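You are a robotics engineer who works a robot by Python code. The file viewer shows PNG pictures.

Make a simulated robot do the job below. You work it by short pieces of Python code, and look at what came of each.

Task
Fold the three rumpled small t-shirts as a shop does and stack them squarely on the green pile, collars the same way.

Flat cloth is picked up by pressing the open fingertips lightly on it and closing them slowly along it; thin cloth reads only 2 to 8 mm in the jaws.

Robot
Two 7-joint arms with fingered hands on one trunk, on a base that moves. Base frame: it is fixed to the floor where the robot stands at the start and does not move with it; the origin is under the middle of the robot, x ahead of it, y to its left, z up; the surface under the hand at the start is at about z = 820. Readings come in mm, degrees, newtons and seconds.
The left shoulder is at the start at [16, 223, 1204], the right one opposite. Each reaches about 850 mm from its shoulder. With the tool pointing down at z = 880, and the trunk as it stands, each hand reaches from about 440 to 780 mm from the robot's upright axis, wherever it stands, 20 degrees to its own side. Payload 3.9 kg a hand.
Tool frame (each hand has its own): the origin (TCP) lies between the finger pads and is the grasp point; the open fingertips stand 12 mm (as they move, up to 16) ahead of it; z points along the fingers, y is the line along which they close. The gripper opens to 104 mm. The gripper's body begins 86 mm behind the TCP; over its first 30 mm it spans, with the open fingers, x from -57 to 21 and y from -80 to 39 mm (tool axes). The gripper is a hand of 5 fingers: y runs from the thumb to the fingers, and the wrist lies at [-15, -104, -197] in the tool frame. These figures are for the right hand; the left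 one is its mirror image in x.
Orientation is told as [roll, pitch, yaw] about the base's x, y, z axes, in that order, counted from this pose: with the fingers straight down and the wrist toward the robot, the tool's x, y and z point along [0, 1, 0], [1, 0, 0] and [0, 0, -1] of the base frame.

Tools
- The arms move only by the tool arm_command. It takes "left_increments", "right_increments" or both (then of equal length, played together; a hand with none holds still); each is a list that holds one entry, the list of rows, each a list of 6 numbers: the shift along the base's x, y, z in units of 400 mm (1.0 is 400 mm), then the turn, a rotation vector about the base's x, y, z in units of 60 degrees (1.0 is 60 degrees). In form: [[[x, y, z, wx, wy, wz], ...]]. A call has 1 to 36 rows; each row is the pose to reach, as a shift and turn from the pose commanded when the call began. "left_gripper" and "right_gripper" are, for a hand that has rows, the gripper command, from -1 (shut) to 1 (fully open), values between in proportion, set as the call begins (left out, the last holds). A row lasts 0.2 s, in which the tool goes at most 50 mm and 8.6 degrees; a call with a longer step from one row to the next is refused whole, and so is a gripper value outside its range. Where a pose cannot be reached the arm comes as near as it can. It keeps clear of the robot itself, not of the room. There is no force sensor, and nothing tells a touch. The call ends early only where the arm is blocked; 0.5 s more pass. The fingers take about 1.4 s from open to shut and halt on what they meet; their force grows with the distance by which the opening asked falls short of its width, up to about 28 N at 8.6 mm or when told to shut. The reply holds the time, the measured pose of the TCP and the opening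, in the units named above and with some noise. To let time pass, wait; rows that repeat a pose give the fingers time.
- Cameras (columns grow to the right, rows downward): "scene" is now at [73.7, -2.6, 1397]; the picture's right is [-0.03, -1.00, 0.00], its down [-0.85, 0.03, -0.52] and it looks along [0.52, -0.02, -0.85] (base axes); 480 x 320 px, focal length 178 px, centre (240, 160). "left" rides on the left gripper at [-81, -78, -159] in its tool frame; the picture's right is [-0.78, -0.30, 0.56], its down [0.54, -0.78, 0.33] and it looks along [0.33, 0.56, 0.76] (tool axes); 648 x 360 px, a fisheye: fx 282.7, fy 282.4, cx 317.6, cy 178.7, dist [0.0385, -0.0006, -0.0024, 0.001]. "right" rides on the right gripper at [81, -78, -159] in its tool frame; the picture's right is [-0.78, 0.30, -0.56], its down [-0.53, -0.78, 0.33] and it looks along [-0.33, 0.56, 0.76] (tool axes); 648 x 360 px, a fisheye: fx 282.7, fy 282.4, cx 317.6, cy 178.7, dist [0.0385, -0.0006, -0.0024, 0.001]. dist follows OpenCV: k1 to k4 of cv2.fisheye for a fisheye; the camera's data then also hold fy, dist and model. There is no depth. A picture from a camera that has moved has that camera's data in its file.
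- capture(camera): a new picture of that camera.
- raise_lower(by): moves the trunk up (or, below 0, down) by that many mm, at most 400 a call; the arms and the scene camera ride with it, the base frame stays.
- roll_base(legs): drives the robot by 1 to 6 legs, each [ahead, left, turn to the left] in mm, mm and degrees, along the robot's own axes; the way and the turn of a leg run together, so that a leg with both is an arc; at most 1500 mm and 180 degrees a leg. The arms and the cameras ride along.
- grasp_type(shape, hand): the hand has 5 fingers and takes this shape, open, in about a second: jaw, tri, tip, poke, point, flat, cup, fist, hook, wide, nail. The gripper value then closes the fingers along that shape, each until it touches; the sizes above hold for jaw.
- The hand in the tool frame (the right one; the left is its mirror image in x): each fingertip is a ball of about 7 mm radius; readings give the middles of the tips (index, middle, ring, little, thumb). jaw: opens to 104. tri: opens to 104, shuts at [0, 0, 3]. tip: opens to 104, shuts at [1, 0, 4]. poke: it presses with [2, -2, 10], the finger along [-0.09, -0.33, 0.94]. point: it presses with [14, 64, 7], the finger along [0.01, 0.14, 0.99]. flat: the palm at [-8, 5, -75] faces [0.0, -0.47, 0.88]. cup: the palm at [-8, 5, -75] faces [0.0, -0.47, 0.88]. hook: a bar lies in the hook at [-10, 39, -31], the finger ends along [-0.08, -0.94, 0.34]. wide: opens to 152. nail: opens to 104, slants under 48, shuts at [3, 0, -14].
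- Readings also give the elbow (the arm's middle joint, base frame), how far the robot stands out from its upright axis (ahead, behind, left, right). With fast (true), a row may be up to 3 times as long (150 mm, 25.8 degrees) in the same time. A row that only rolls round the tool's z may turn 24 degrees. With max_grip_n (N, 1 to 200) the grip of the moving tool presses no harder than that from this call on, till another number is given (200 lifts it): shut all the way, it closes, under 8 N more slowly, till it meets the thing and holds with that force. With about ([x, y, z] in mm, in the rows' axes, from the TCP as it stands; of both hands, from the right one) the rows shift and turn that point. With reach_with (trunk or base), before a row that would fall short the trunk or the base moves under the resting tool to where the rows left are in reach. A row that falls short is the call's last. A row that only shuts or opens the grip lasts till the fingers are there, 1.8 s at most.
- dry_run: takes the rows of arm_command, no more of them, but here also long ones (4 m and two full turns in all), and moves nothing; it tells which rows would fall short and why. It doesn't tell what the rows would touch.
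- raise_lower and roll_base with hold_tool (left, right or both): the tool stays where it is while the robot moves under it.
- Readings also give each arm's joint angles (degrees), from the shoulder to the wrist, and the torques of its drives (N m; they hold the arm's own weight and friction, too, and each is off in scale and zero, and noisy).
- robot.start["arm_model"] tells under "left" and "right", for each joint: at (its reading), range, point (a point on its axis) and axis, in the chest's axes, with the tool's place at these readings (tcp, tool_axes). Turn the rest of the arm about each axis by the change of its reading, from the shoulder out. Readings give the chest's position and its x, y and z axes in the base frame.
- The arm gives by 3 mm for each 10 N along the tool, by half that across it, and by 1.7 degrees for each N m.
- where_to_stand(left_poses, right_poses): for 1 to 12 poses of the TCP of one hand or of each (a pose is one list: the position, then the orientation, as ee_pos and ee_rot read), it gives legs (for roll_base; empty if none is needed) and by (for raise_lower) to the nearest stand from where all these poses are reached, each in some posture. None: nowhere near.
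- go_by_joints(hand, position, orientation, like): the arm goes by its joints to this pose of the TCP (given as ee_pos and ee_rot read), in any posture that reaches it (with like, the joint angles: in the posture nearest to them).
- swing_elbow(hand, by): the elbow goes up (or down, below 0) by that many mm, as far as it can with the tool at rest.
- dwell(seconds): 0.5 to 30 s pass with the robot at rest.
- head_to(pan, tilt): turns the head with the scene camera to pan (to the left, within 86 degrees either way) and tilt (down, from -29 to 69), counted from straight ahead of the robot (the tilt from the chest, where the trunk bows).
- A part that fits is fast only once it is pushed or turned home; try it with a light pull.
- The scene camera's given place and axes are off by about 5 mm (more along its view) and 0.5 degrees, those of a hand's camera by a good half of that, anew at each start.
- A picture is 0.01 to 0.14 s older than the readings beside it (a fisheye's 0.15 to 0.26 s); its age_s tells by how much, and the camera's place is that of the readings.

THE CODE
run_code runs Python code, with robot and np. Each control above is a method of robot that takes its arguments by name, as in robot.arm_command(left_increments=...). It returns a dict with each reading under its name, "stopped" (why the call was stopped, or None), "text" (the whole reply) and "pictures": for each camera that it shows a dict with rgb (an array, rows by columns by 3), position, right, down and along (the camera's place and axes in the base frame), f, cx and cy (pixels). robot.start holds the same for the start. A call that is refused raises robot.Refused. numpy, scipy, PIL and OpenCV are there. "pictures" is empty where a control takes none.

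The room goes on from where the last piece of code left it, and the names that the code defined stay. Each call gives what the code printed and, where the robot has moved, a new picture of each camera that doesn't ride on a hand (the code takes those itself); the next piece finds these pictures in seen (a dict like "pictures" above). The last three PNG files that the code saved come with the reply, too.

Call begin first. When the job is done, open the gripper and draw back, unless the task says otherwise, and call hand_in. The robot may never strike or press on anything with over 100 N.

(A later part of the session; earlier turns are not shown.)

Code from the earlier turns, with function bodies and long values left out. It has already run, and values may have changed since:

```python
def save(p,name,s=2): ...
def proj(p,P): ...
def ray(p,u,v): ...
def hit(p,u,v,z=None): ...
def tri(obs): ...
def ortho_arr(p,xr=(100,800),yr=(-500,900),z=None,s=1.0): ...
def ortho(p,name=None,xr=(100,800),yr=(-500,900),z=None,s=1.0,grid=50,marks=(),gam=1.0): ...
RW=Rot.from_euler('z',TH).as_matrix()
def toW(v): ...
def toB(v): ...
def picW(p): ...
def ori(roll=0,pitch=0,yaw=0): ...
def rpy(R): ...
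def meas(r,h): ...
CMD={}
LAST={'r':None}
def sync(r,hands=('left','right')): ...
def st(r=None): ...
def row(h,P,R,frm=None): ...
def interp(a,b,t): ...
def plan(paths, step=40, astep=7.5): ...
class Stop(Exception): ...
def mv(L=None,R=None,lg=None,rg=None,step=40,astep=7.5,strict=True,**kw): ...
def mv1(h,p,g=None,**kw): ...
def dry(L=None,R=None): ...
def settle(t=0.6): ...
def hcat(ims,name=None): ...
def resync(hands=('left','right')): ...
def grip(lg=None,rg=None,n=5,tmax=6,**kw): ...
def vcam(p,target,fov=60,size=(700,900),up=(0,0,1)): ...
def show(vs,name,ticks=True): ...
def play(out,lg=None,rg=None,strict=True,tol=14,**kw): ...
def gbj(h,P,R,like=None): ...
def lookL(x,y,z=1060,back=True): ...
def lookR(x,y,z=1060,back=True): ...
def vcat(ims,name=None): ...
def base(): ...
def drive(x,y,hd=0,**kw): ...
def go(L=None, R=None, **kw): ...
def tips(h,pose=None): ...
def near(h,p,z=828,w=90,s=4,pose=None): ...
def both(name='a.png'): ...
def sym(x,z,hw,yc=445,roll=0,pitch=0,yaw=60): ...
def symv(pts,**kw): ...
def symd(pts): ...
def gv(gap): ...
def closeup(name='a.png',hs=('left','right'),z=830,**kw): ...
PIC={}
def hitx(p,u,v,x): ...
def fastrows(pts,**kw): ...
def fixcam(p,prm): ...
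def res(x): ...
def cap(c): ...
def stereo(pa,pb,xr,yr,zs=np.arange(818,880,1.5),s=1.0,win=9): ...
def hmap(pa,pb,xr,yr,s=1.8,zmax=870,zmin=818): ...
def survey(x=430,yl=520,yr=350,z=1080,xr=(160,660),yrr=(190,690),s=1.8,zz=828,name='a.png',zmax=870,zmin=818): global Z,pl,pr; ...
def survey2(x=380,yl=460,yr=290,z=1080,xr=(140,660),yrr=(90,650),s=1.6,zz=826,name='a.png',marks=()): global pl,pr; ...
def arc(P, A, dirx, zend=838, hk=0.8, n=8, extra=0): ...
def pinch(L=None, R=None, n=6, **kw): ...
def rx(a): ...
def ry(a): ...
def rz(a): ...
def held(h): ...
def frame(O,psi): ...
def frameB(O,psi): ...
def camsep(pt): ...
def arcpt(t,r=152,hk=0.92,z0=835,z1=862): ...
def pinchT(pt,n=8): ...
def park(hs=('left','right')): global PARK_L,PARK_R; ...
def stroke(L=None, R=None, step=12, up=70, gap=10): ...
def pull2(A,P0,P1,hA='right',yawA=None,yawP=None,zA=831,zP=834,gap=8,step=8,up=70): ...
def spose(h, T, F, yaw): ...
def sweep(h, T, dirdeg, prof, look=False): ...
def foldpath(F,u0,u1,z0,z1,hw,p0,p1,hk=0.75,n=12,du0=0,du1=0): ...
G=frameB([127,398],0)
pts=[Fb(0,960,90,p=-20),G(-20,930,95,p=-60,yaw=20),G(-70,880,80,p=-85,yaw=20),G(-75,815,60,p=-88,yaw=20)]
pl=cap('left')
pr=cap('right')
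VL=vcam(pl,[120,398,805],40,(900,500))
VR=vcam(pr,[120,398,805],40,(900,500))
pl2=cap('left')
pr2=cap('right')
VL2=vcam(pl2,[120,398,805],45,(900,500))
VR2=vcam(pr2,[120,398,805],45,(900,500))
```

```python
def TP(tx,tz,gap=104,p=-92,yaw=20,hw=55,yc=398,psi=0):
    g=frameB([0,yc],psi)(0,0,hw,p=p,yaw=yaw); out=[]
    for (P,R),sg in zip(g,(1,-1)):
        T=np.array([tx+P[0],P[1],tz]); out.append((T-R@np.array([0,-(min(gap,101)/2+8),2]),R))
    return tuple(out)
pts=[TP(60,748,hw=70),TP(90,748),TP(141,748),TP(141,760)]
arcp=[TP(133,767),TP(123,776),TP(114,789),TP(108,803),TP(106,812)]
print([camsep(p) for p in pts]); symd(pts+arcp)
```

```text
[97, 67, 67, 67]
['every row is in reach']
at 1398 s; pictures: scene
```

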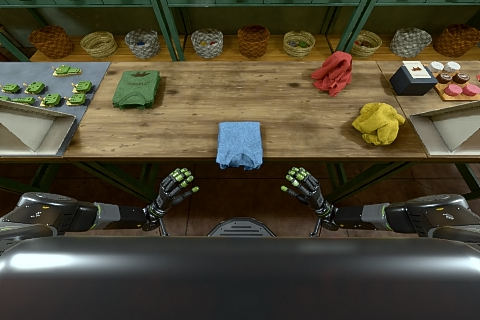

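```python
def crosslook(name,dz=-25,fov=45,g=0.7):
    settle(); PIC['left']=cap('left'); PIC['right']=cap('right')
    vs=[vcam(PIC['left'],CMD['right'][0]+[0,10,dz],fov,(800,700)),vcam(PIC['right'],CMD['left'][0]+[0,-10,dz],fov,(800,700))]
    for v in vs: v['rgb']=(255*(v['rgb']/255.)**g).astype(np.uint8)
    show(vs,name); return vs
symv(pts[:1]); go(*pts[1]); symv(pts[2:3],step=12); go(*pts[2])
print(np.round(tips('left',meas(LAST['r'],'left'))),np.round(tips('right',meas(LAST['r'],'right'))))
vs=crosslook('a.png',dz=-15)
```

```text
[[135. 448. 864.]
 [142. 462. 866.]
 [144. 481. 866.]
 [132. 500. 861.]
 [139. 453. 747.]] [[138. 347. 866.]
 [144. 332. 866.]
 [146. 314. 867.]
 [135. 294. 863.]
 [141. 343. 747.]]
at 1408 s; pictures: scene, a.png
```

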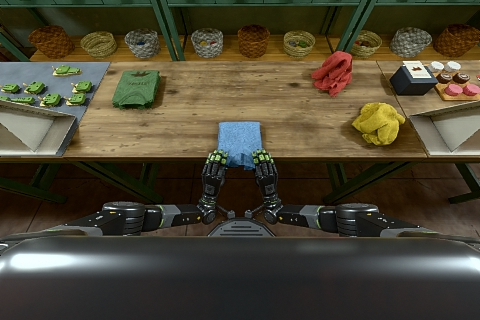

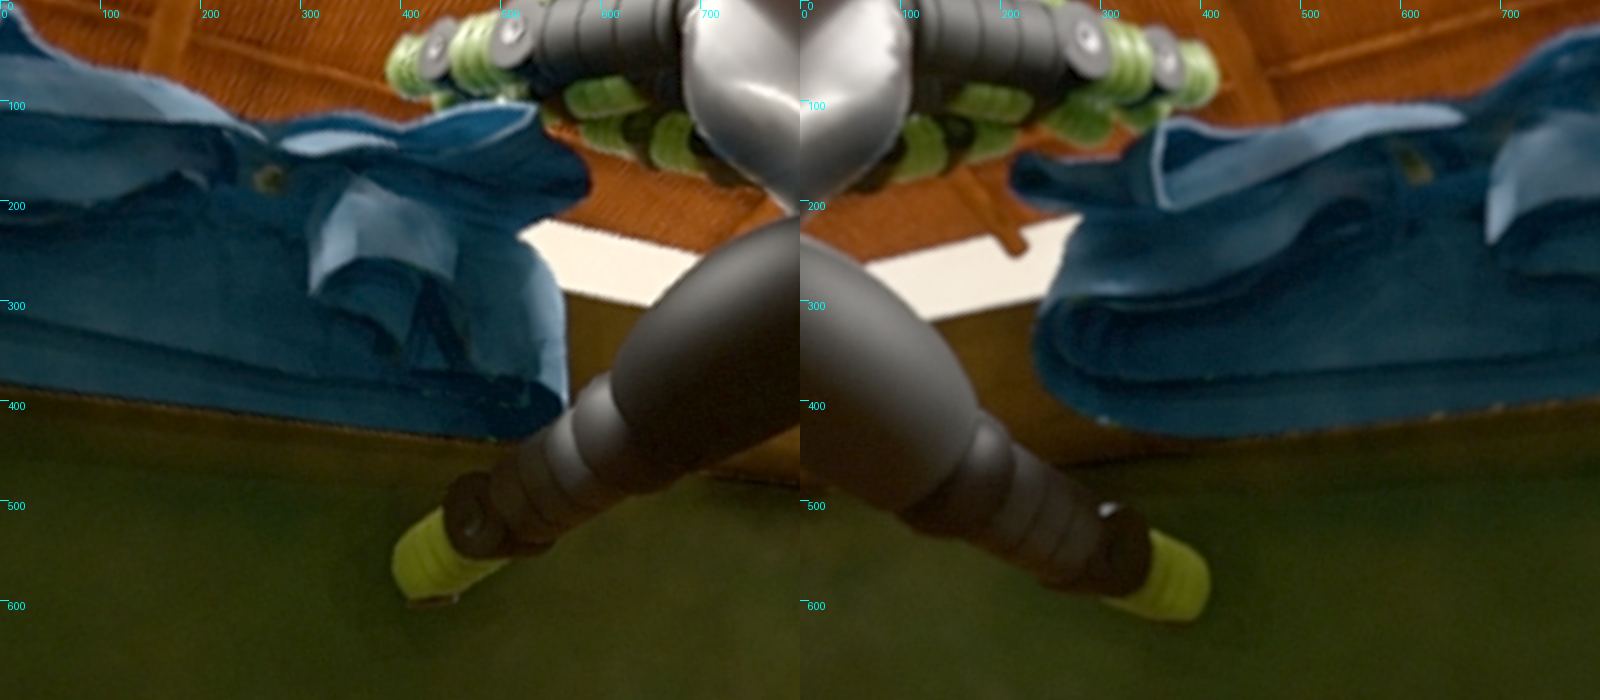

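```python
symv([TP(141,763)],step=5)
symv([TP(134,769),TP(124,778)],step=5)
vs=crosslook('a.png',dz=-25)
symv([TP(115,790),TP(110,803),TP(109,812)],step=5)
vs=crosslook('b.png',dz=-35); st()
```

```text
left [105.3 454.2 869.3] [169.6 -88.2 170.7] gap 97.2 err [ 0.  -0.2 -1.1] q [23.3, 28.9, -97.9, 80.6, -112.0, -95.7, 135.5] elb [-114.  757.  961.]
right [105.6 340.  871.1] [ 176.2  -88.  -156.1] gap 102.0 err [ 0.4 -1.6  0.7] q [22.5, 27.6, -96.4, 80.2, -112.9, -94.4, 135.7] elb [-115.   35.  960.]
base [-236.  391.] -0.1 chest [-266.  391. 1235.] t 1417.4 stopped None
at 1417 s; pictures: scene, a.png, b.png
```

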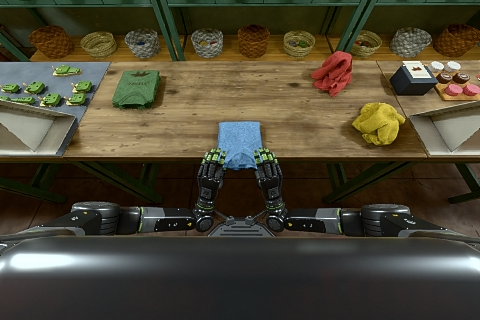

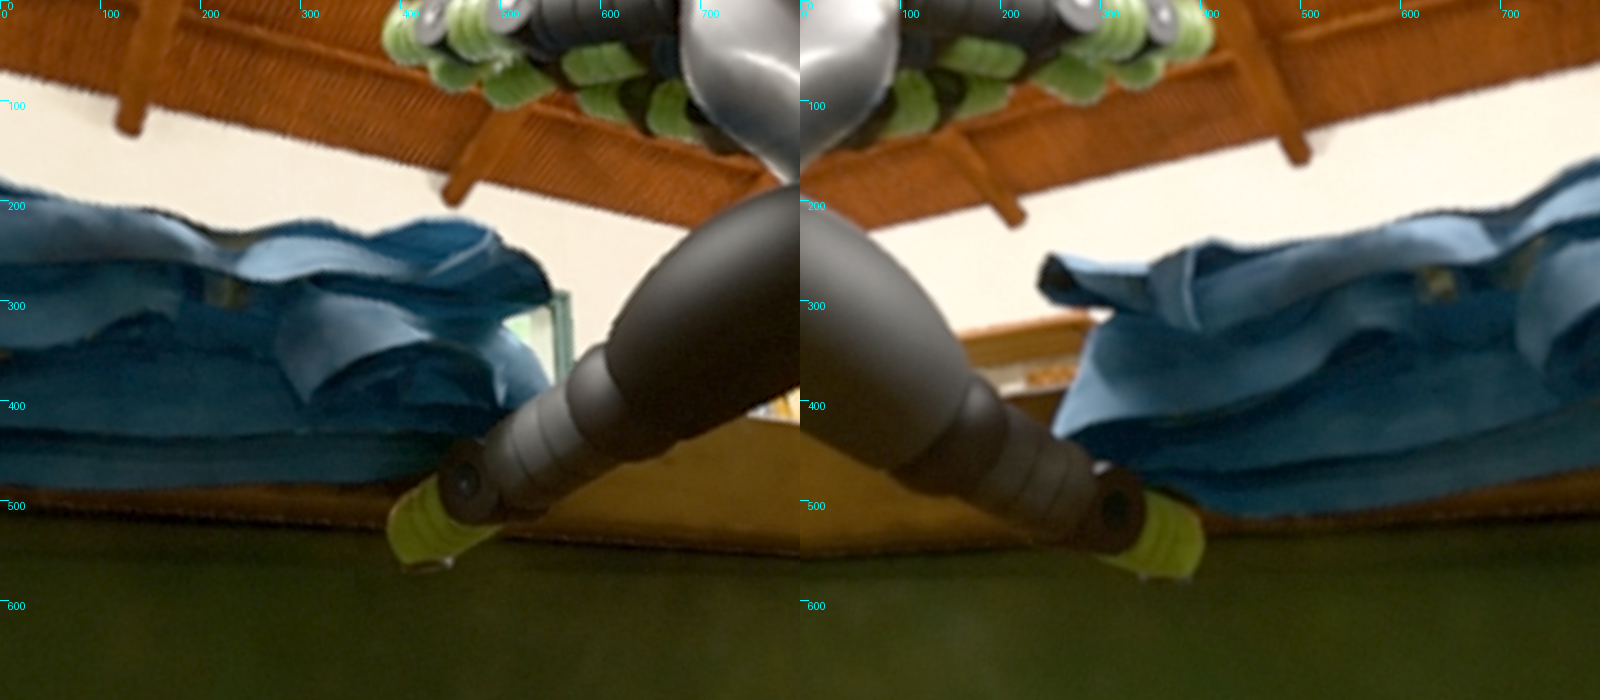

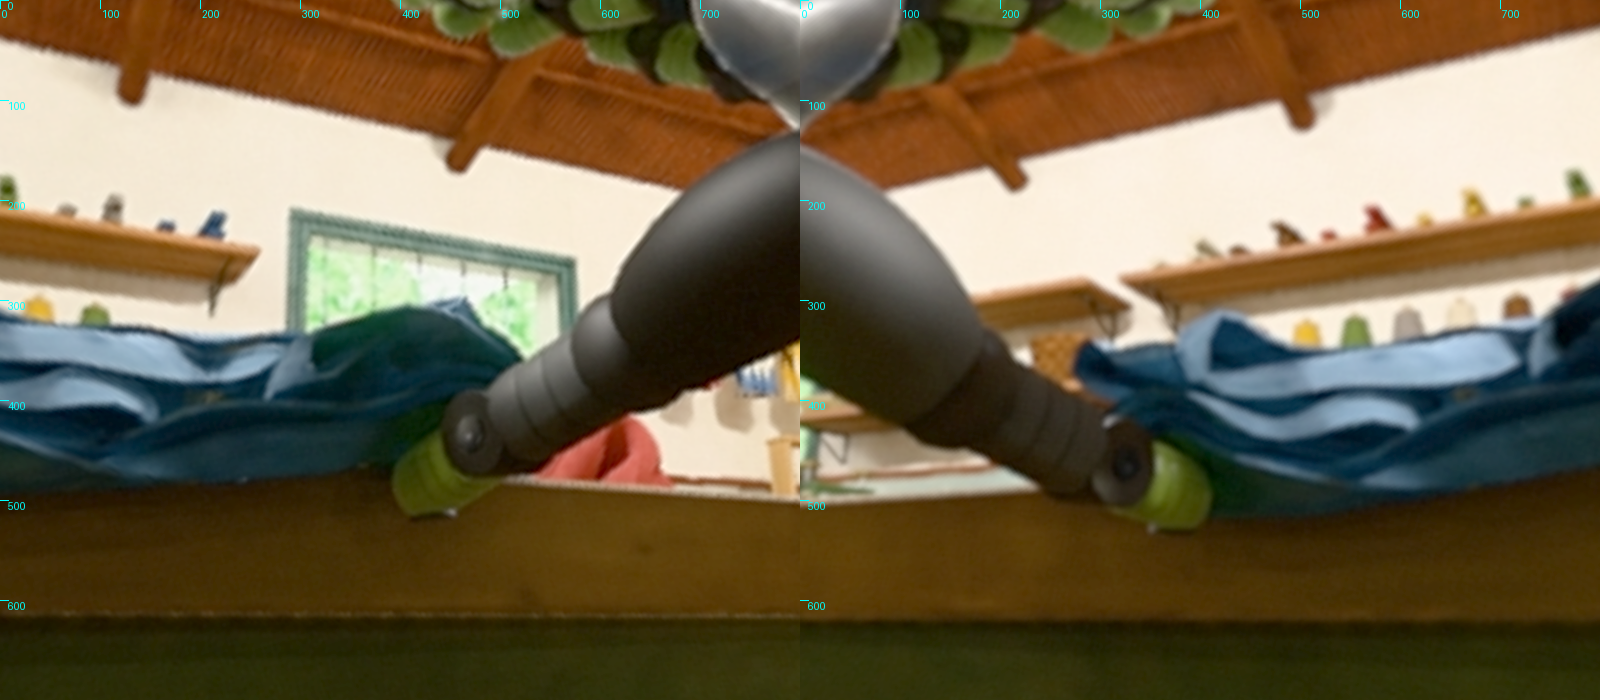

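```python
for g in (92,80,68,58):
    mv(*TP(110,811,gap=g),lg=gv(g),rg=gv(g),step=3.1)
settle(0.5)
mv(*TP(134,811,gap=58),step=13)
vs=crosslook('a.png',dz=-15); st()
print(np.round(tips('left',meas(LAST['r'],'left'))),np.round(tips('right',meas(LAST['r'],'right'))))
p=cap('scene'); ortho(p,'b.png',xr=(20,340),yr=(240,560),z=835,s=2.2)
```

```text
left [131.  453.3 846.3] [171.2 -88.3 169.1] gap 58.8 err [ 0.1 -0.8 -1.6] q [24.0, 25.1, -96.7, 71.1, -110.5, -96.0, 141.8] elb [-105.  737.  955.]
right [132. 342. 849.] [ 176.7  -88.1 -156.5] gap 57.6 err [1.1 0.1 1.1] q [23.4, 23.7, -95.3, 70.7, -111.7, -94.9, 141.6] elb [-106.   55.  947.]
base [-236.  391.] -0.1 chest [-266.  392. 1236.] t 1425.0 stopped None
[[132. 446. 882.]
 [138. 462. 882.]
 [138. 480. 882.]
 [133. 499. 885.]
 [135. 451. 810.]] [[133. 349. 885.]
 [138. 333. 885.]
 [142. 317. 885.]
 [134. 298. 886.]
 [137. 344. 812.]]
at 1425 s; pictures: scene, a.png, b.png
```

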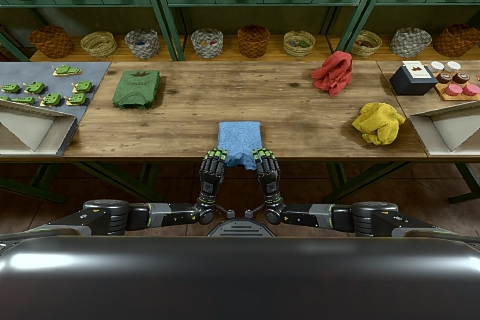

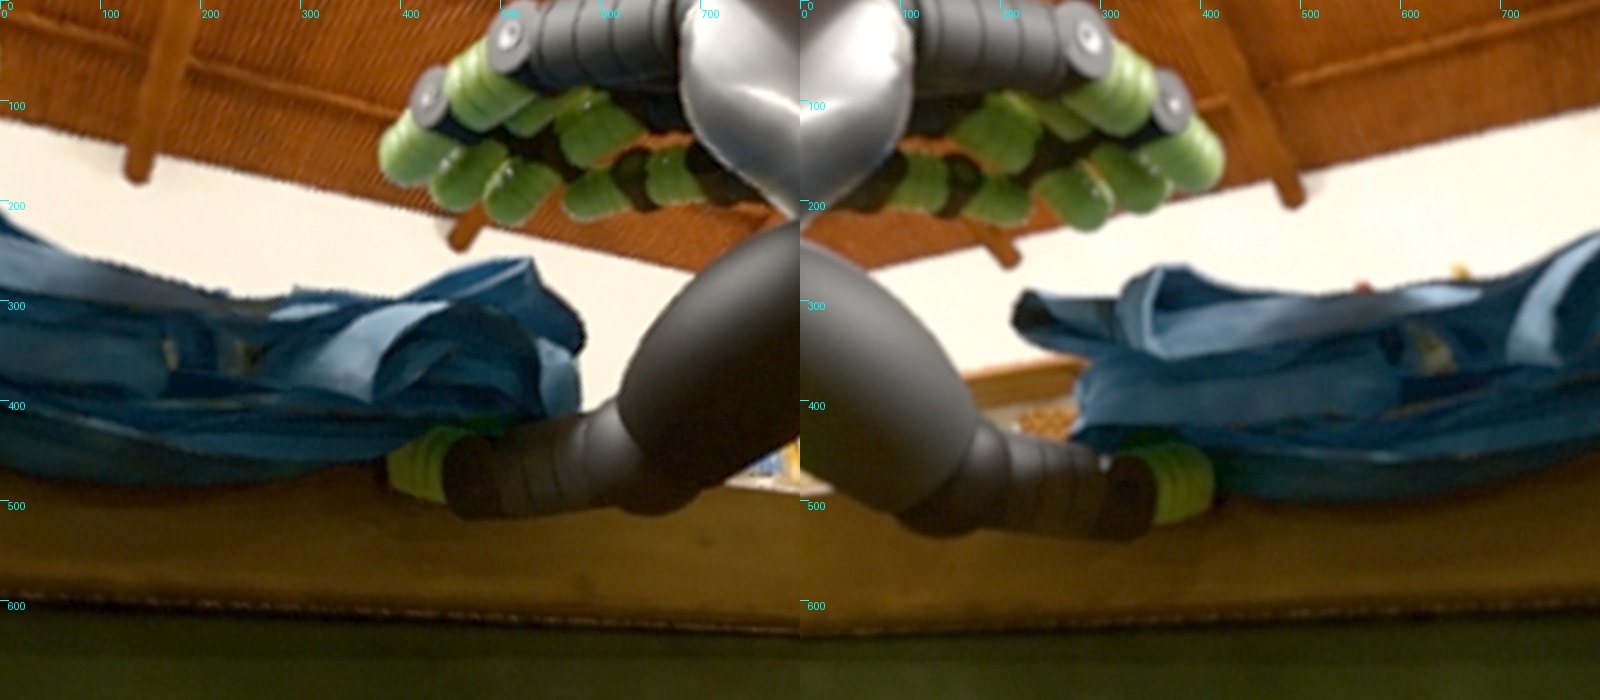

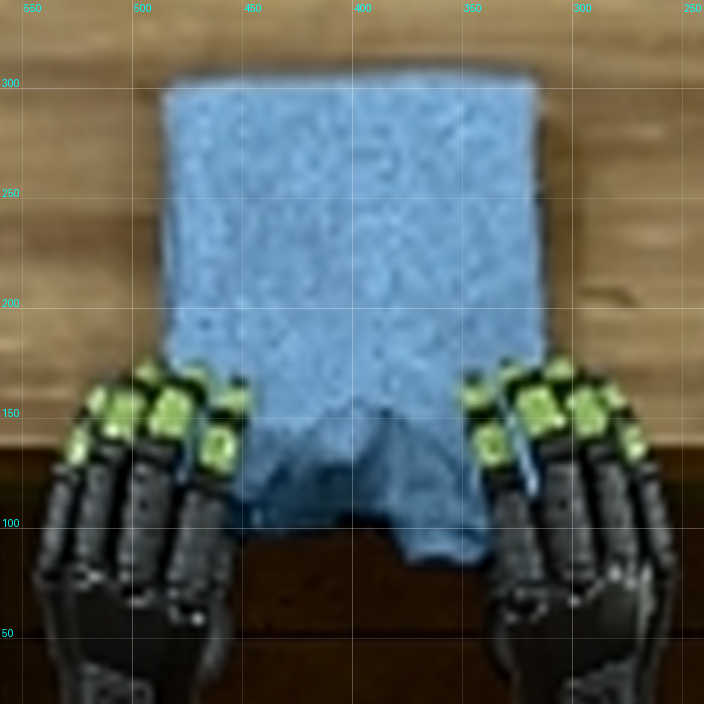

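```python
for g,tz in ((46,813),(34,815),(22,817)):
    mv(*TP(134,tz,gap=g),lg=gv(g),rg=gv(g),step=2.1)
pinchT(TP(134,821,gap=4,p=-90),n=4)
print(held('left'),held('right')); st()
PT0=(CMD['left'],CMD['right'])
vs=crosslook('a.png',dz=0)
```

```text
gaps 7.8 8.0 t 1431.0
19.3 17.2
left [133.2 453.2 830.7] [ 134.1  -89.5 -153.9] gap 7.8 err [ 1.  -0.5 -0.3] q [23.3, 23.7, -96.6, 67.5, -110.0, -96.0, 143.7] elb [-107.  726.  952.]
right [131.9 341.7 832.4] [-75.1 -89.7  95.2] gap 8.0 err [-0.2 -0.6  1.4] q [22.7, 22.8, -95.3, 68.0, -110.9, -94.3, 142.9] elb [-107.   61.  949.]
base [-236.  391.] -0.1 chest [-266.  391. 1234.] t 1431.0 stopped None
at 1432 s; pictures: scene, a.png
```

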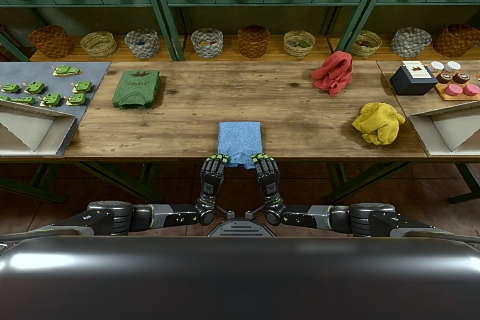

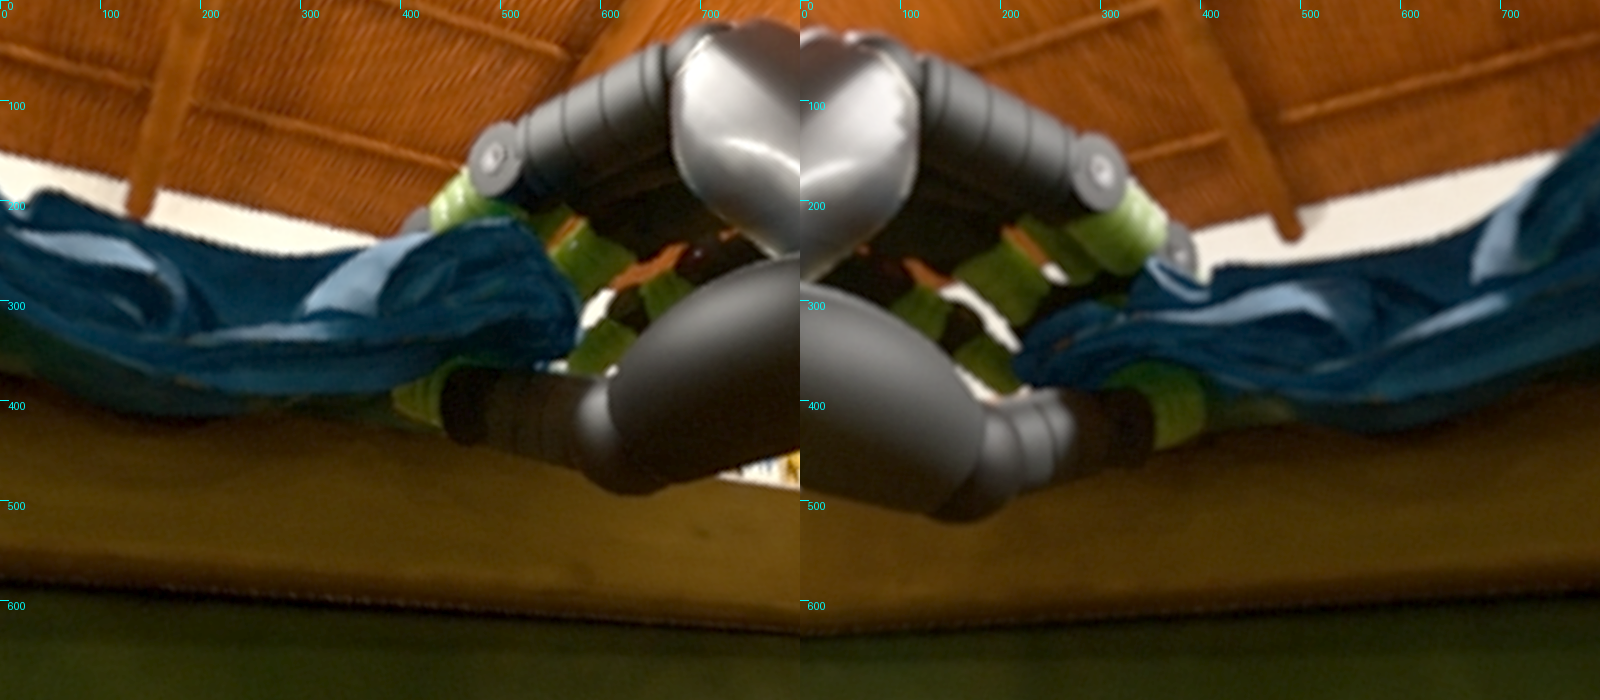

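```python
G=frameB([0,398],0)
pts=[G(136,860,56,p=-86,yaw=20),G(160,915,56,p=-72,yaw=20),G(205,965,56,p=-58,yaw=20),G(260,1005,56,p=-48,yaw=20),G(300,1040,56,p=-42,yaw=20),G(330,1090,56,p=-42,yaw=20)]
print([camsep(p) for p in pts]); symd(pts)
print(LAST['r']['text'])
```

```text
[72, 80, 80, 76, 72, 72]
['every row is in reach']
time: 1431.6
left_ee_pos: [98.0, 462.2, 830.7]
left_ee_rot: [133.2, -89.7, -148.4]
left_finger_gap: 7.8
left_shape: jaw
left_fingertips: [[-5.9, 12.1, 3.8], [11.7, 11.4, 3.8], [28.2, 7.1, 0.7], [41.4, 7.6, -12.6], [-1.5, -7.9, 2.5]]
left_joint angles: [23.3, 23.7, -96.6, 67.5, -110.0, -96.0, 143.7]
left_joint torques: [7.38, 2.5, 2.45, 3.16, -0.3, -0.83, -0.03]
left_elbow: [-162.6, 716.0, 952.1]
right_ee_pos: [105.3, 350.7, 832.4]
right_ee_rot: [-75.0, -89.8, 99.4]
right_finger_gap: 8.0
right_shape: jaw
right_fingertips: [[6.2, 13.2, 4.4], [-10.6, 10.9, 4.6], [-27.7, 7.6, 0.3], [-42.6, 9.2, -11.4], [1.0, -6.3, 2.5]]
right_joint angles: [22.7, 22.8, -95.3, 68.0, -110.9, -94.3, 142.9]
right_joint torques: [7.26, 0.32, 2.37, 3.46, -0.57, -0.82, -0.02]
right_elbow: [-111.3, 52.3, 949.3]
trunk travel left (down, up): [-349.0, 42.0]
robot x, y, heading: [-265.4, 372.1, 4.3]
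stands out: [392.0, 336.0, 408.0, 402.0]
chest position: [-294.7, 369.2, 1234.3]
chest axes: [[0.9971, 0.0758, -0.0073], [-0.0758, 0.9971, -0.0001], [0.0072, 0.0006, 1.0]]
head pan, tilt: [0.1, 61.9]
at 1432 s; pictures: scene
```

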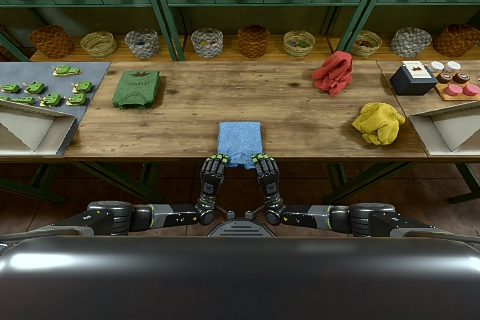

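```python
r=robot.head_to(pan=70,tilt=50); LAST['r']=r
p=cap('scene'); save(p,'a.png',2.5)
ortho(p,'b.png',xr=(-800,700),yr=(300,1700),z=0,s=0.65,grid=100,gam=0.6)
r=robot.head_to(pan=0,tilt=62); LAST['r']=r
```

```text
Traceback (most recent call last):
  File "code154", line 2, in <module>
    p=cap('scene'); save(p,'a.png',2.5)
                    ~~~~^^^^^^^^^^^^^^^
  File "code1", line 8, in save
    im=Image.fromarray(p['rgb']); im=im.resize((im.width*s,im.height*s),Image.LANCZOS); im.save(name)
                                     ~~~~~~~~~^^^^^^^^^^^^^^^^^^^^^^^^^^^^^^^^^^^^^^^^
TypeError: 'float' object cannot be interpreted as an integer
at 1433 s; pictures: scene
```

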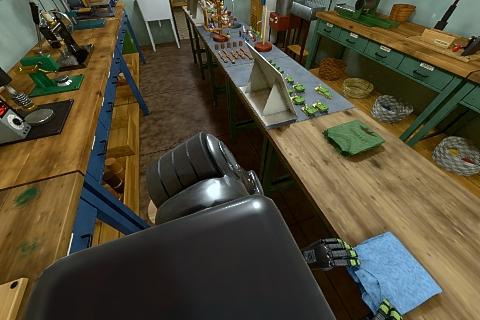

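```python
r=robot.head_to(pan=0,tilt=62); LAST['r']=r
symv(pts,step=18); settle(1.0)
print(held('left'),held('right')); st()
PIC['left']=cap('left'); PIC['right']=cap('right')
show([vcam(PIC[h],[335,398,1010],85,(700,800)) for h in ('left','right')],'a.png')
```

```text
19.3 17.2
left [ 331.5  454.1 1088.5] [  0.2 -42.5 -20.1] gap 7.4 err [ 1.5  0.1 -1.5] q [71.2, 42.0, -80.0, 114.2, 1.5, -52.1, 77.6] elb [  18.  819. 1153.]
right [ 332.2  342.7 1090.5] [ -0. -42.  20.] gap 7.7 err [2.2 0.7 0.5] q [71.0, 39.4, -79.0, 113.3, 2.6, -53.8, 76.2] elb [  26.  -25. 1150.]
base [-236.  391.] -0.1 chest [-264.  392. 1236.] t 1441.6 stopped None
at 1442 s; pictures: scene, a.png
```

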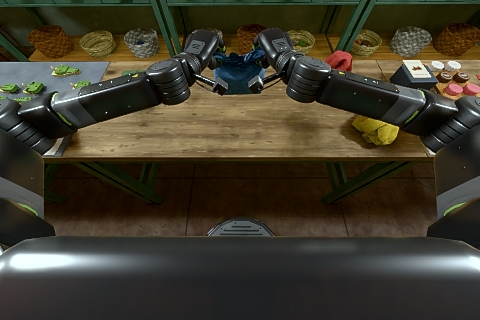

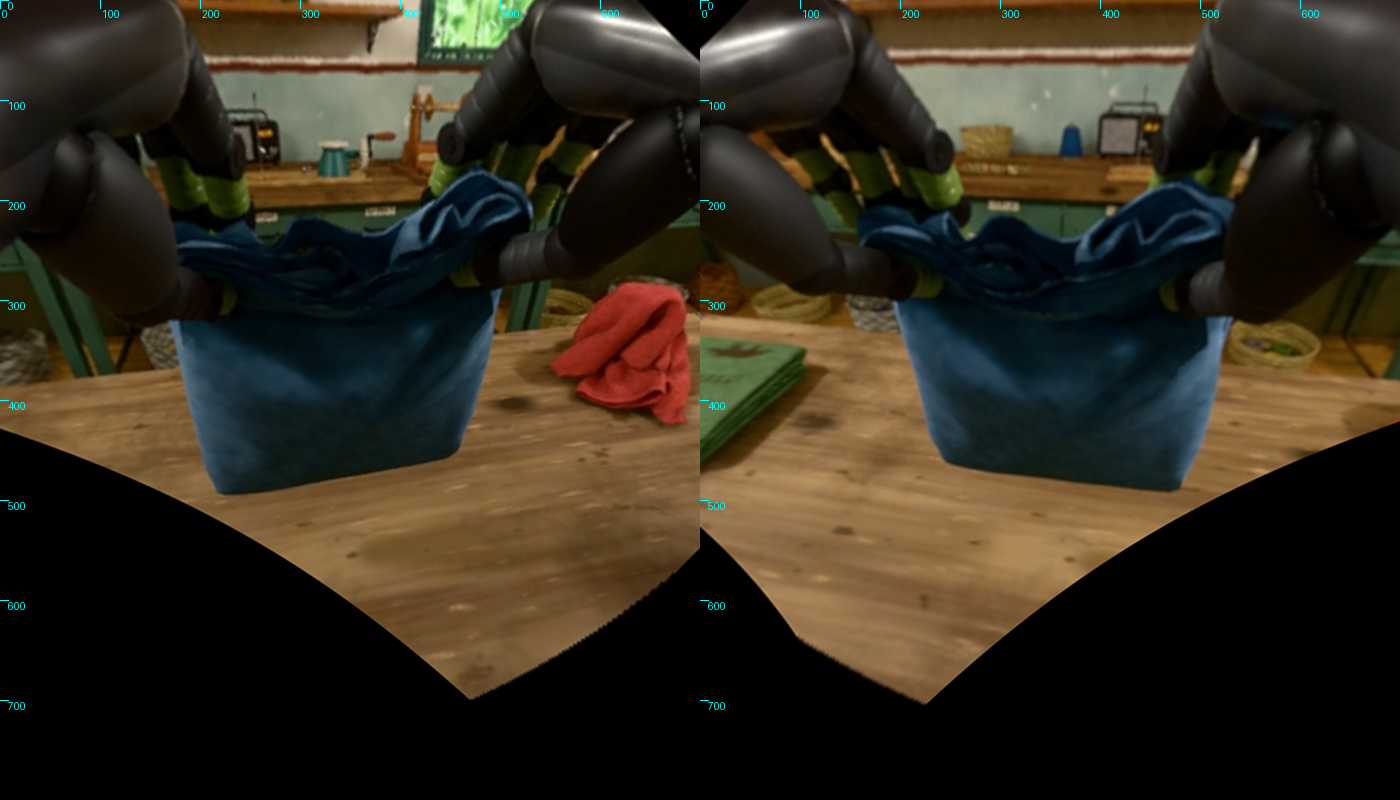

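```python
VL,VR=[vcam(PIC[h],[335,398,1010],85,(700,800)) for h in ('left','right')]
print(tri([(VL,220,492),(VR,245,462)]),tri([(VL,458,452),(VR,480,490)]))
r=robot.swing_elbow(hand='left',by=-150); sync(r); st()
drive(-40,393,0); st()
drive(-40,560,0); st()
r=robot.head_to(pan=40,tilt=50); LAST['r']=r
p=cap('scene'); save(p,'a.png',3)
```

```text
(array([362.19007163, 484.20770197, 922.11701466]), [np.float64(2.0834508538516534), np.float64(2.0834508538516827)]) (array([353.71107686, 313.23365025, 935.26248532]), [np.float64(1.4619978080936653), np.float64(1.4619978080933937)])
left [ 331.5  452.9 1088.1] [  0.2 -42.4 -20.2] gap 7.4 err [0. 0. 0.] q [38.7, 25.1, -37.7, 114.2, 7.4, -54.9, 35.1] elb [ -25.  739. 1009.]
right [ 332.   342.4 1090.6] [ -0. -42.  20.] gap 7.7 err [0. 0. 0.] q [71.0, 39.4, -79.0, 113.2, 2.7, -53.8, 76.2] elb [  26.  -25. 1150.]
base [-236.  391.] 0.0 chest [-264.  392. 1236.] t 1443.2 stopped None
base [-3.430e+01  3.941e+02 -1.000e-01]
left [ 532.7  456.3 1087.9] [ -0.1 -42.2 -19.9] gap 7.4 err [0. 0. 0.] q [38.9, 25.1, -37.8, 114.2, 7.6, -55.4, 35.3] elb [ 179.  747. 1007.]
right [ 533.8  342.9 1090.9] [ -0.1 -41.6  20.2] gap 7.7 err [0. 0. 0.] q [71.2, 39.4, -79.0, 113.2, 3.4, -53.9, 75.8] elb [ 232.  -21. 1151.]
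base [-34. 394.] -0.1 chest [ -62.  394. 1235.] t 1445.6 stopped None
base [-4.680e+01  5.619e+02  2.000e-01]
left [ 526.3  624.6 1088.3] [ -0.  -42.1 -19.6] gap 7.4 err [0. 0. 0.] q [38.9, 25.1, -37.8, 114.2, 7.7, -55.3, 35.3] elb [ 167.  910. 1010.]
right [ 528.5  512.1 1089.9] [ -0.2 -41.5  20.3] gap 7.7 err [0. 0. 0.] q [71.3, 39.4, -79.0, 113.2, 3.4, -53.9, 75.8] elb [ 222.  144. 1152.]
base [-47. 562.] 0.2 chest [ -68.  561. 1235.] t 1447.6 stopped None
at 1449 s; pictures: scene, a.png
```

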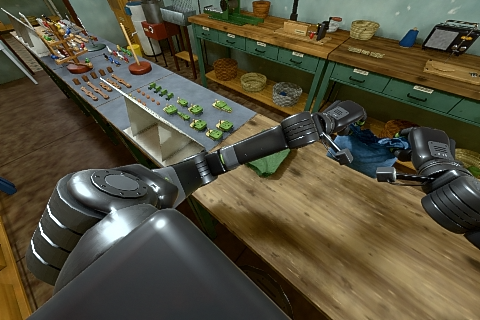

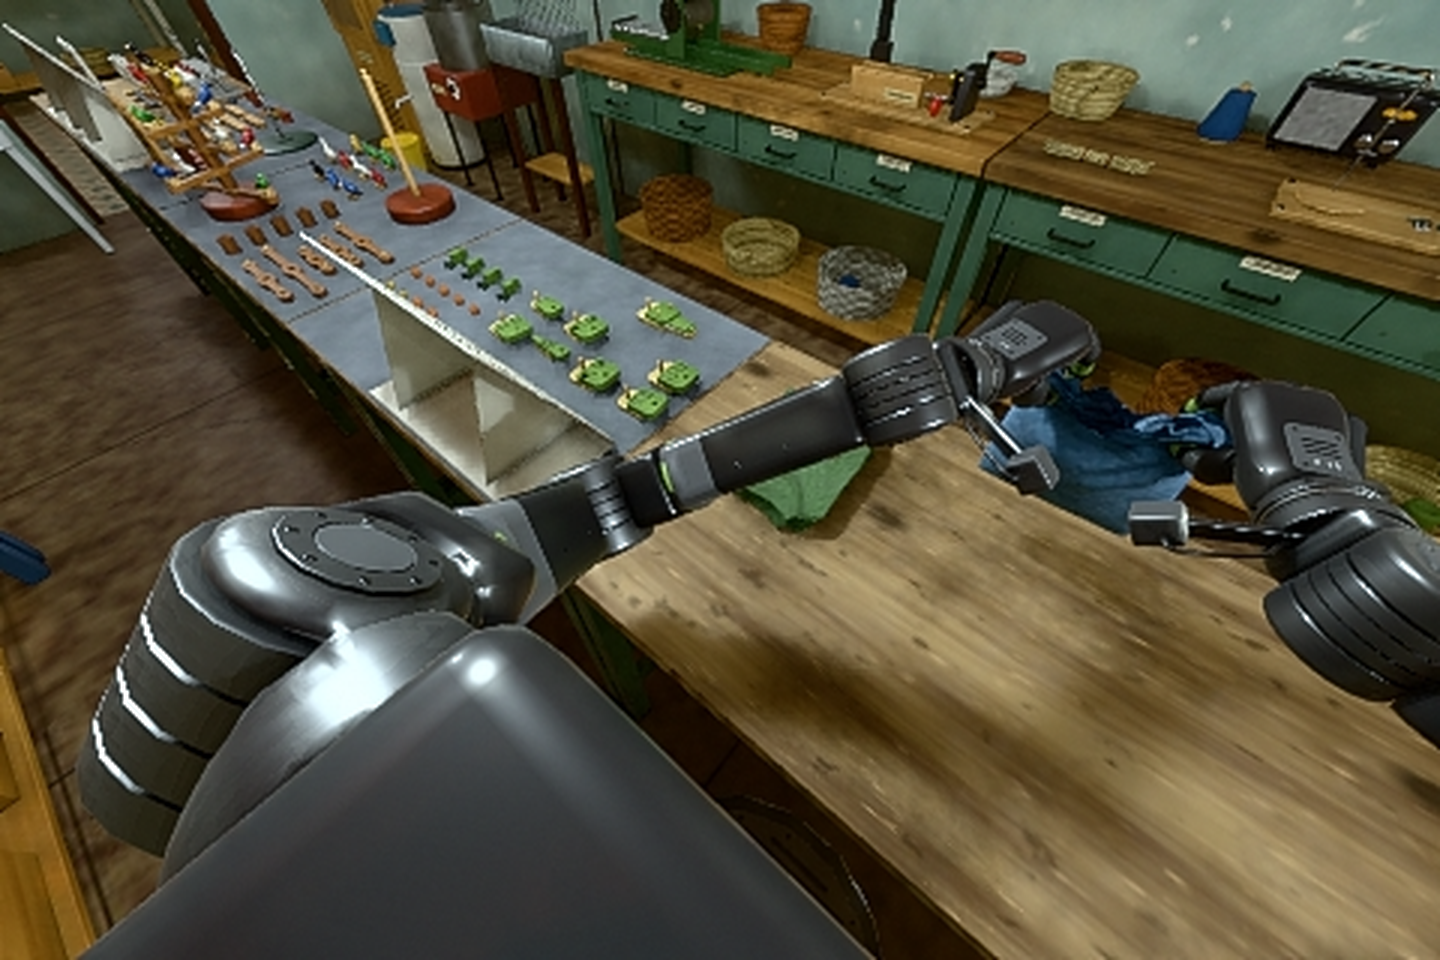

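```python
H=frameB([492,868],1.2)
lay=[H(60,1090,56,p=-42,yaw=20),H(85,1060,56,p=-35,yaw=20),H(85,1025,56,p=-35,yaw=20),H(30,990,56,p=-45,yaw=20),H(-30,930,56,p=-55,yaw=20),H(-66,882,56,p=-60,yaw=20),H(-120,885,56,p=-60,yaw=20)]
print([camsep(p) for p in lay])
d=dry(L=[p[0] for p in lay],R=[p[1] for p in lay]); print(d['text'])
def wts(pts):
    f=lambda p:list(toB(np.array(p[0],float)))+list(rpy(RW@p[1]))
    return robot.where_to_stand(left_poses=[f(p[0]) for p in pts],right_poses=[f(p[1]) for p in pts])
print(wts(lay)['text'])
```

```text
[72, 66, 66, 74, 79, 81, 81]
every row is in reach
left fingertips at the last pose, as now bent (base frame): [[307.0, 937.0, 894.0], [311.0, 955.0, 893.0], [310.0, 972.0, 891.0], [304.0, 988.0, 898.0], [297.0, 946.0, 877.0]]
right fingertips at the last pose, as now bent (base frame): [[315.0, 845.0, 894.0], [322.0, 829.0, 893.0], [325.0, 812.0, 892.0], [322.0, 794.0, 899.0], [307.0, 835.0, 879.0]]
legs: [[0.0, 150.0, 0.0]]
by: 0.0
at 1449 s; pictures: scene
```

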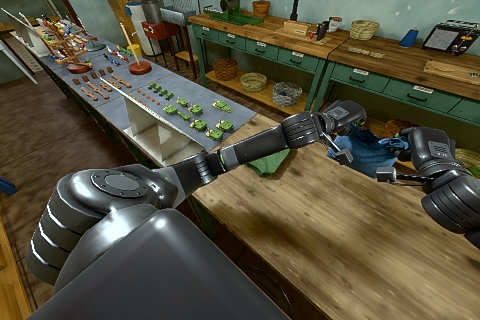

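```python
for yc in (650,730,800,868):
    symv([frameB([492,yc],1.2)(50,1090,56,p=-42,yaw=20)],step=20)
    e=RW.T@np.array(LAST['r']['left_elbow']); print(yc,e.round())
    if e[1]>1030 and e[0]>40:
        r=robot.swing_elbow(hand='left',by=-60); sync(r,['left']); print(' ->',(RW.T@np.array(r['left_elbow'])).round())
settle(1); st(); print(held('left'),held('right'))
p=cap('scene'); save(p,'a.png',3)
```

```text
650 [ 146.  968. 1031.]
730 [ 111. 1021. 1063.]
800 [  78. 1064. 1107.]
 -> [  82. 1030. 1051.]
868 [  61. 1062. 1087.]
 -> [  80. 1009. 1024.]
left [ 542.1  925.9 1091.5] [ -0.1 -42.1 -18.8] gap 7.4 err [ 0.2 -0.3  0.1] q [23.8, 43.4, 3.2, 98.1, 66.7, -44.7, -18.5] elb [  80. 1009. 1024.]
right [ 542.9  813.8 1088.8] [  0.2 -42.   21. ] gap 7.7 err [-0.2  0.8 -1.2] q [76.8, -12.8, -85.1, 67.4, -1.3, -59.6, 81.1] elb [ 276.  428. 1165.]
base [-47. 562.] 0.2 chest [ -68.  561. 1234.] t 1458.4 stopped None
19.3 17.2
at 1458 s; pictures: scene, a.png
```

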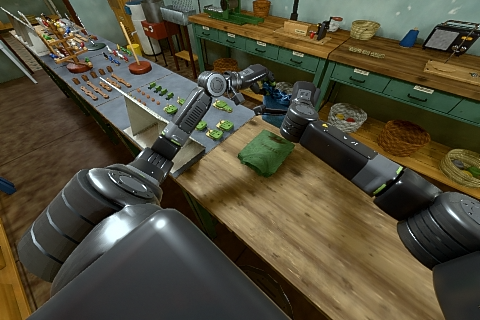

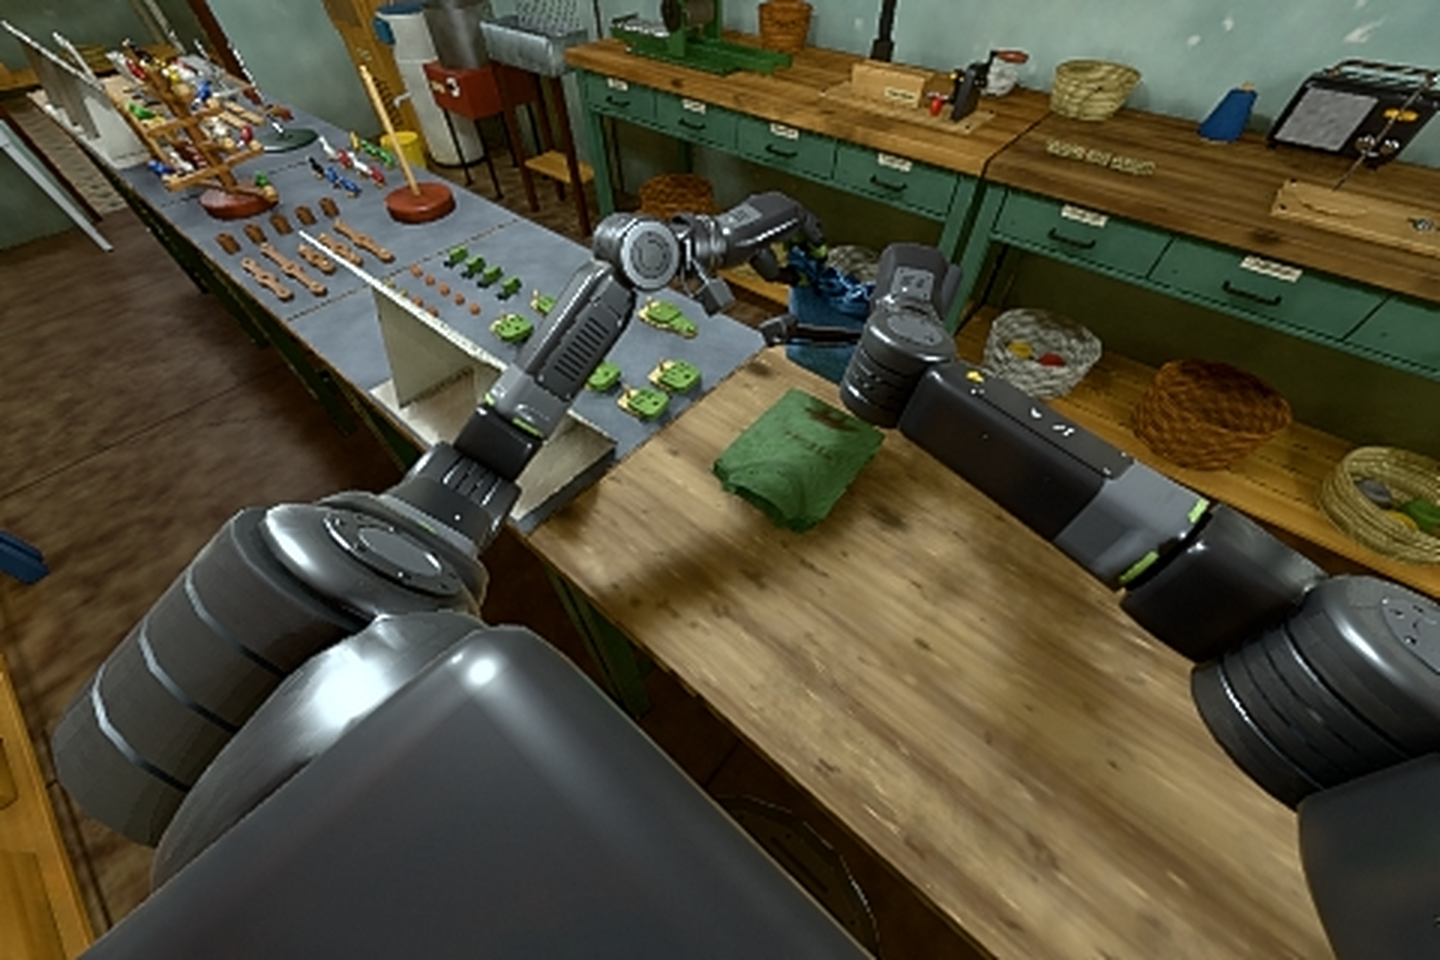

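```python
symv([H(-20,1090,58,p=-32,yaw=21)],step=15); settle(1.0); st()
pl=cap('left'); pr=cap('right'); p=cap('scene')
hcat([ortho(q,None,xr=(330,660),yr=(730,1010),z=855,s=2.2) for q in (pl,pr,p)],'a.png')
VL,VR=[vcam(q,[495,868,930],80,(800,800)) for q in (pl,pr)]; show([VL,VR],'b.png')
```

```text
left [ 468.8  925.6 1092.3] [  0.1 -32.  -20. ] gap 7.4 err [-2.  -0.   2.3] q [14.8, 51.8, 9.5, 110.6, 67.4, -55.5, -7.9] elb [  38. 1042. 1049.]
right [ 471.4  809.4 1090.3] [ -0.  -32.1  22.3] gap 7.7 err [-1.8 -0.2  0.3] q [80.8, -10.4, -85.8, 81.3, 13.2, -71.9, 78.0] elb [ 286.  417. 1182.]
base [-47. 562.] 0.2 chest [ -68.  561. 1234.] t 1461.3 stopped None
at 1461 s; pictures: scene, a.png, b.png
```

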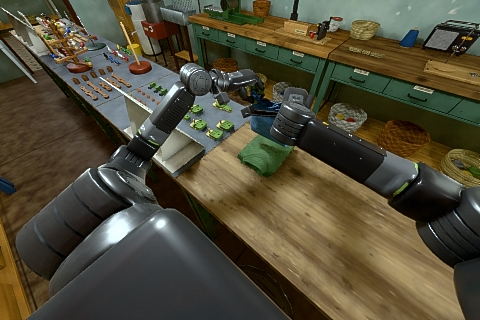

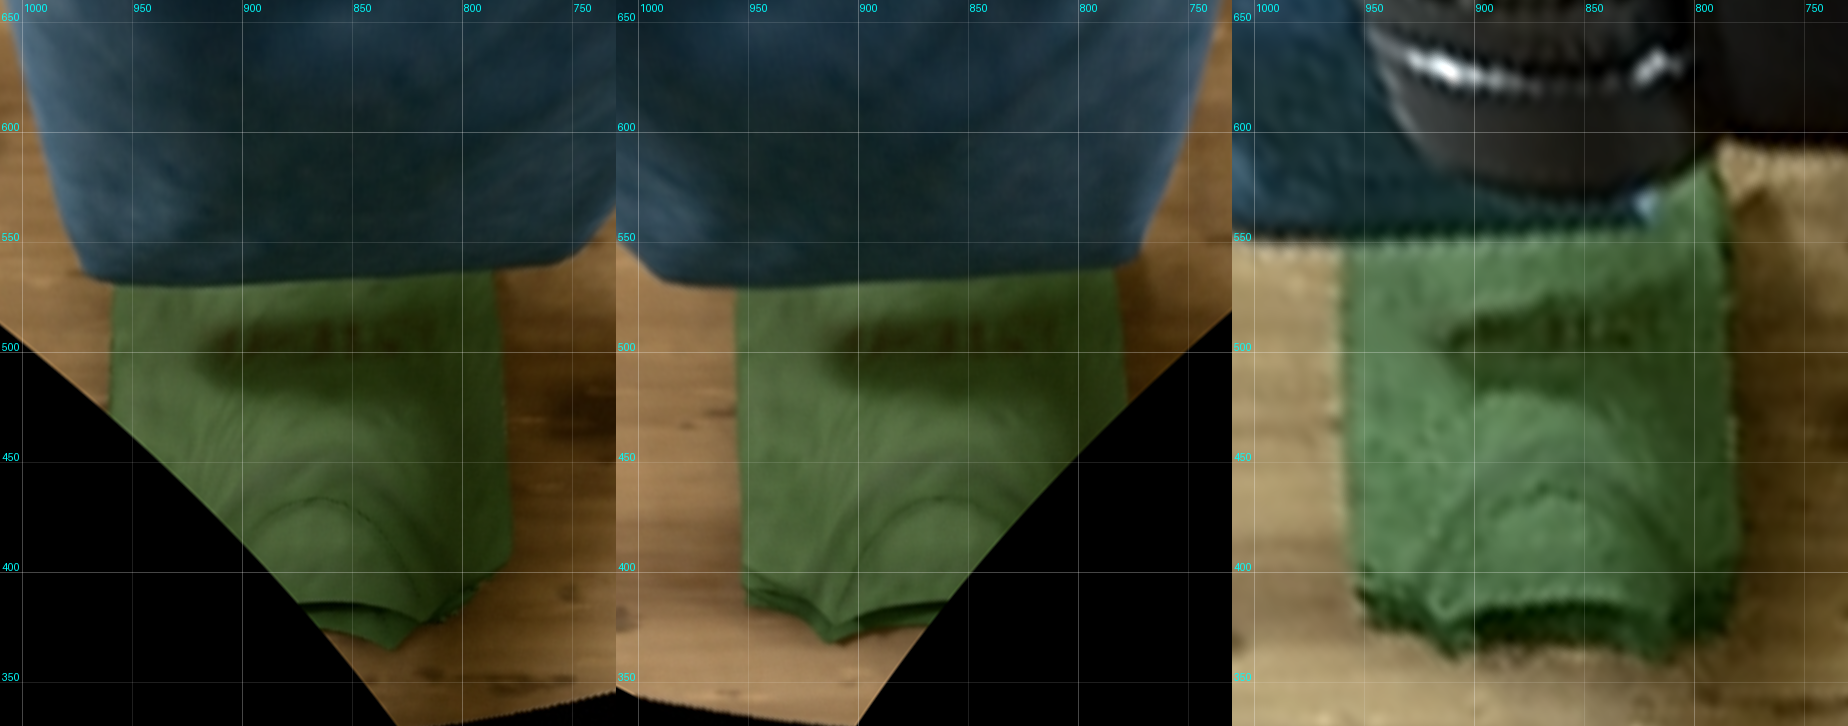

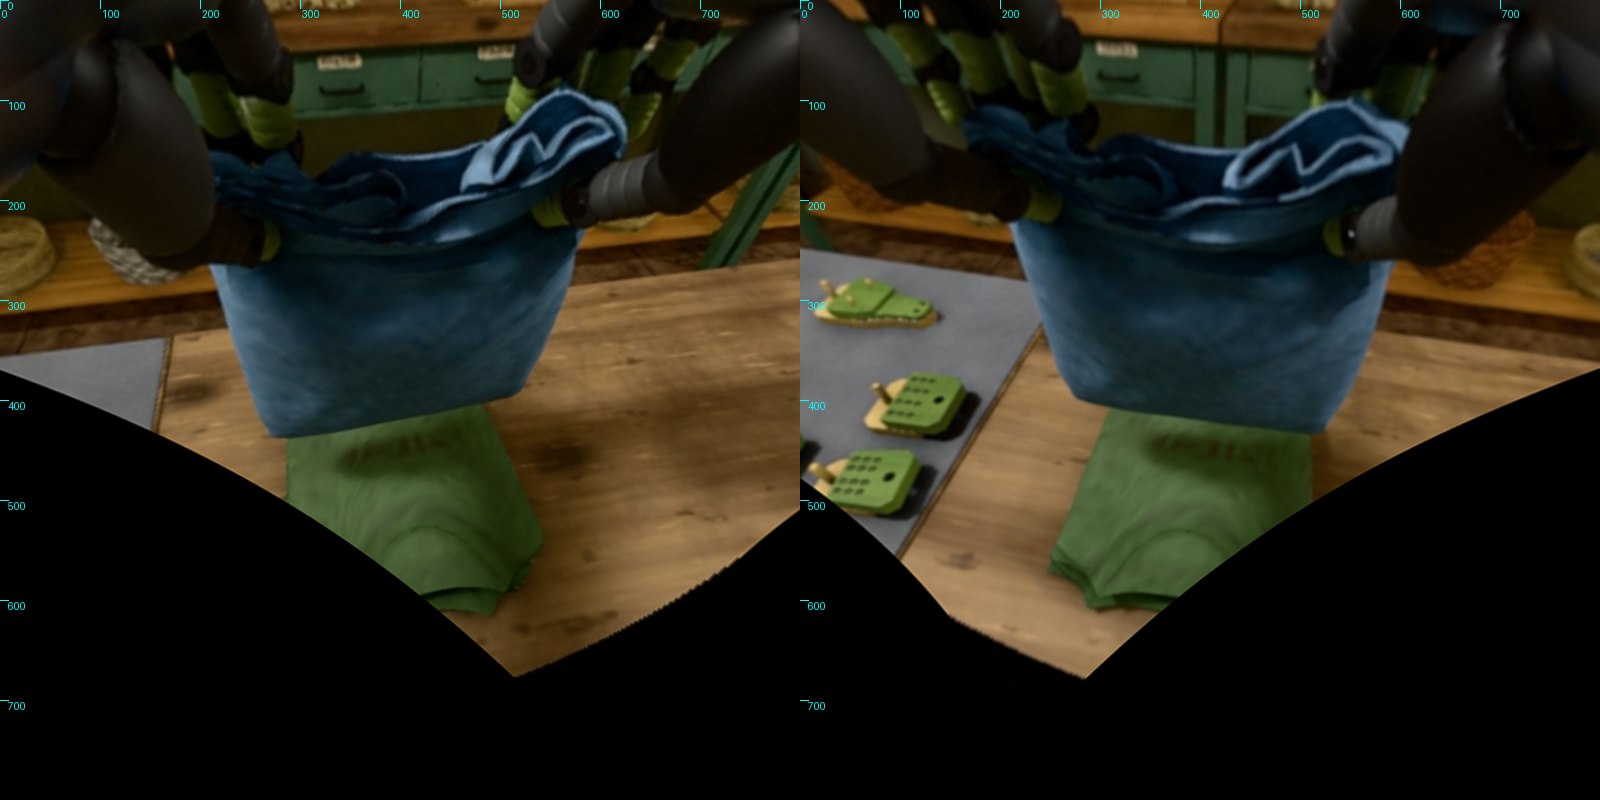

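```python
def elb(): return (RW.T@np.array(LAST['r']['left_elbow'])).round()
def laypts(H,uc,zt,angs,ps,rs,hw=57):
    return [H(uc+r*np.cos(np.radians(a)),zt+r*np.sin(np.radians(a)),hw,p=p,yaw=20) for a,p,r in zip(angs,ps,rs)]
symv([H(74,1070,57,p=-35,yaw=20)],step=15); go(*H(74,1040,57,p=-35,yaw=20)); settle(1.5)
pl=cap('left'); pr=cap('right'); p=cap('scene')
hcat([ortho(q,None,xr=(480,660),yr=(730,1010),z=860,s=2.2) for q in (pl,pr,p)],'a.png')
VL,VR=[vcam(q,[585,868,900],70,(800,600)) for q in (pl,pr)]; show([VL,VR],'b.png'); st()
```

```text
left [ 566.9  927.5 1040.2] [ -0.2 -35.4 -18.7] gap 7.4 err [2.1 1.  0.2] q [28.3, 42.1, -3.9, 89.3, 65.6, -45.4, -21.2] elb [ 100. 1001. 1029.]
right [ 566.1  812.6 1039.9] [  0.  -35.1  21. ] gap 7.7 err [-1.1  0.  -0.1] q [76.6, -15.6, -88.1, 56.0, 6.2, -52.0, 79.6] elb [ 272.  443. 1163.]
base [-47. 562.] 0.2 chest [ -68.  562. 1236.] t 1467.2 stopped None
at 1467 s; pictures: scene, a.png, b.png
```

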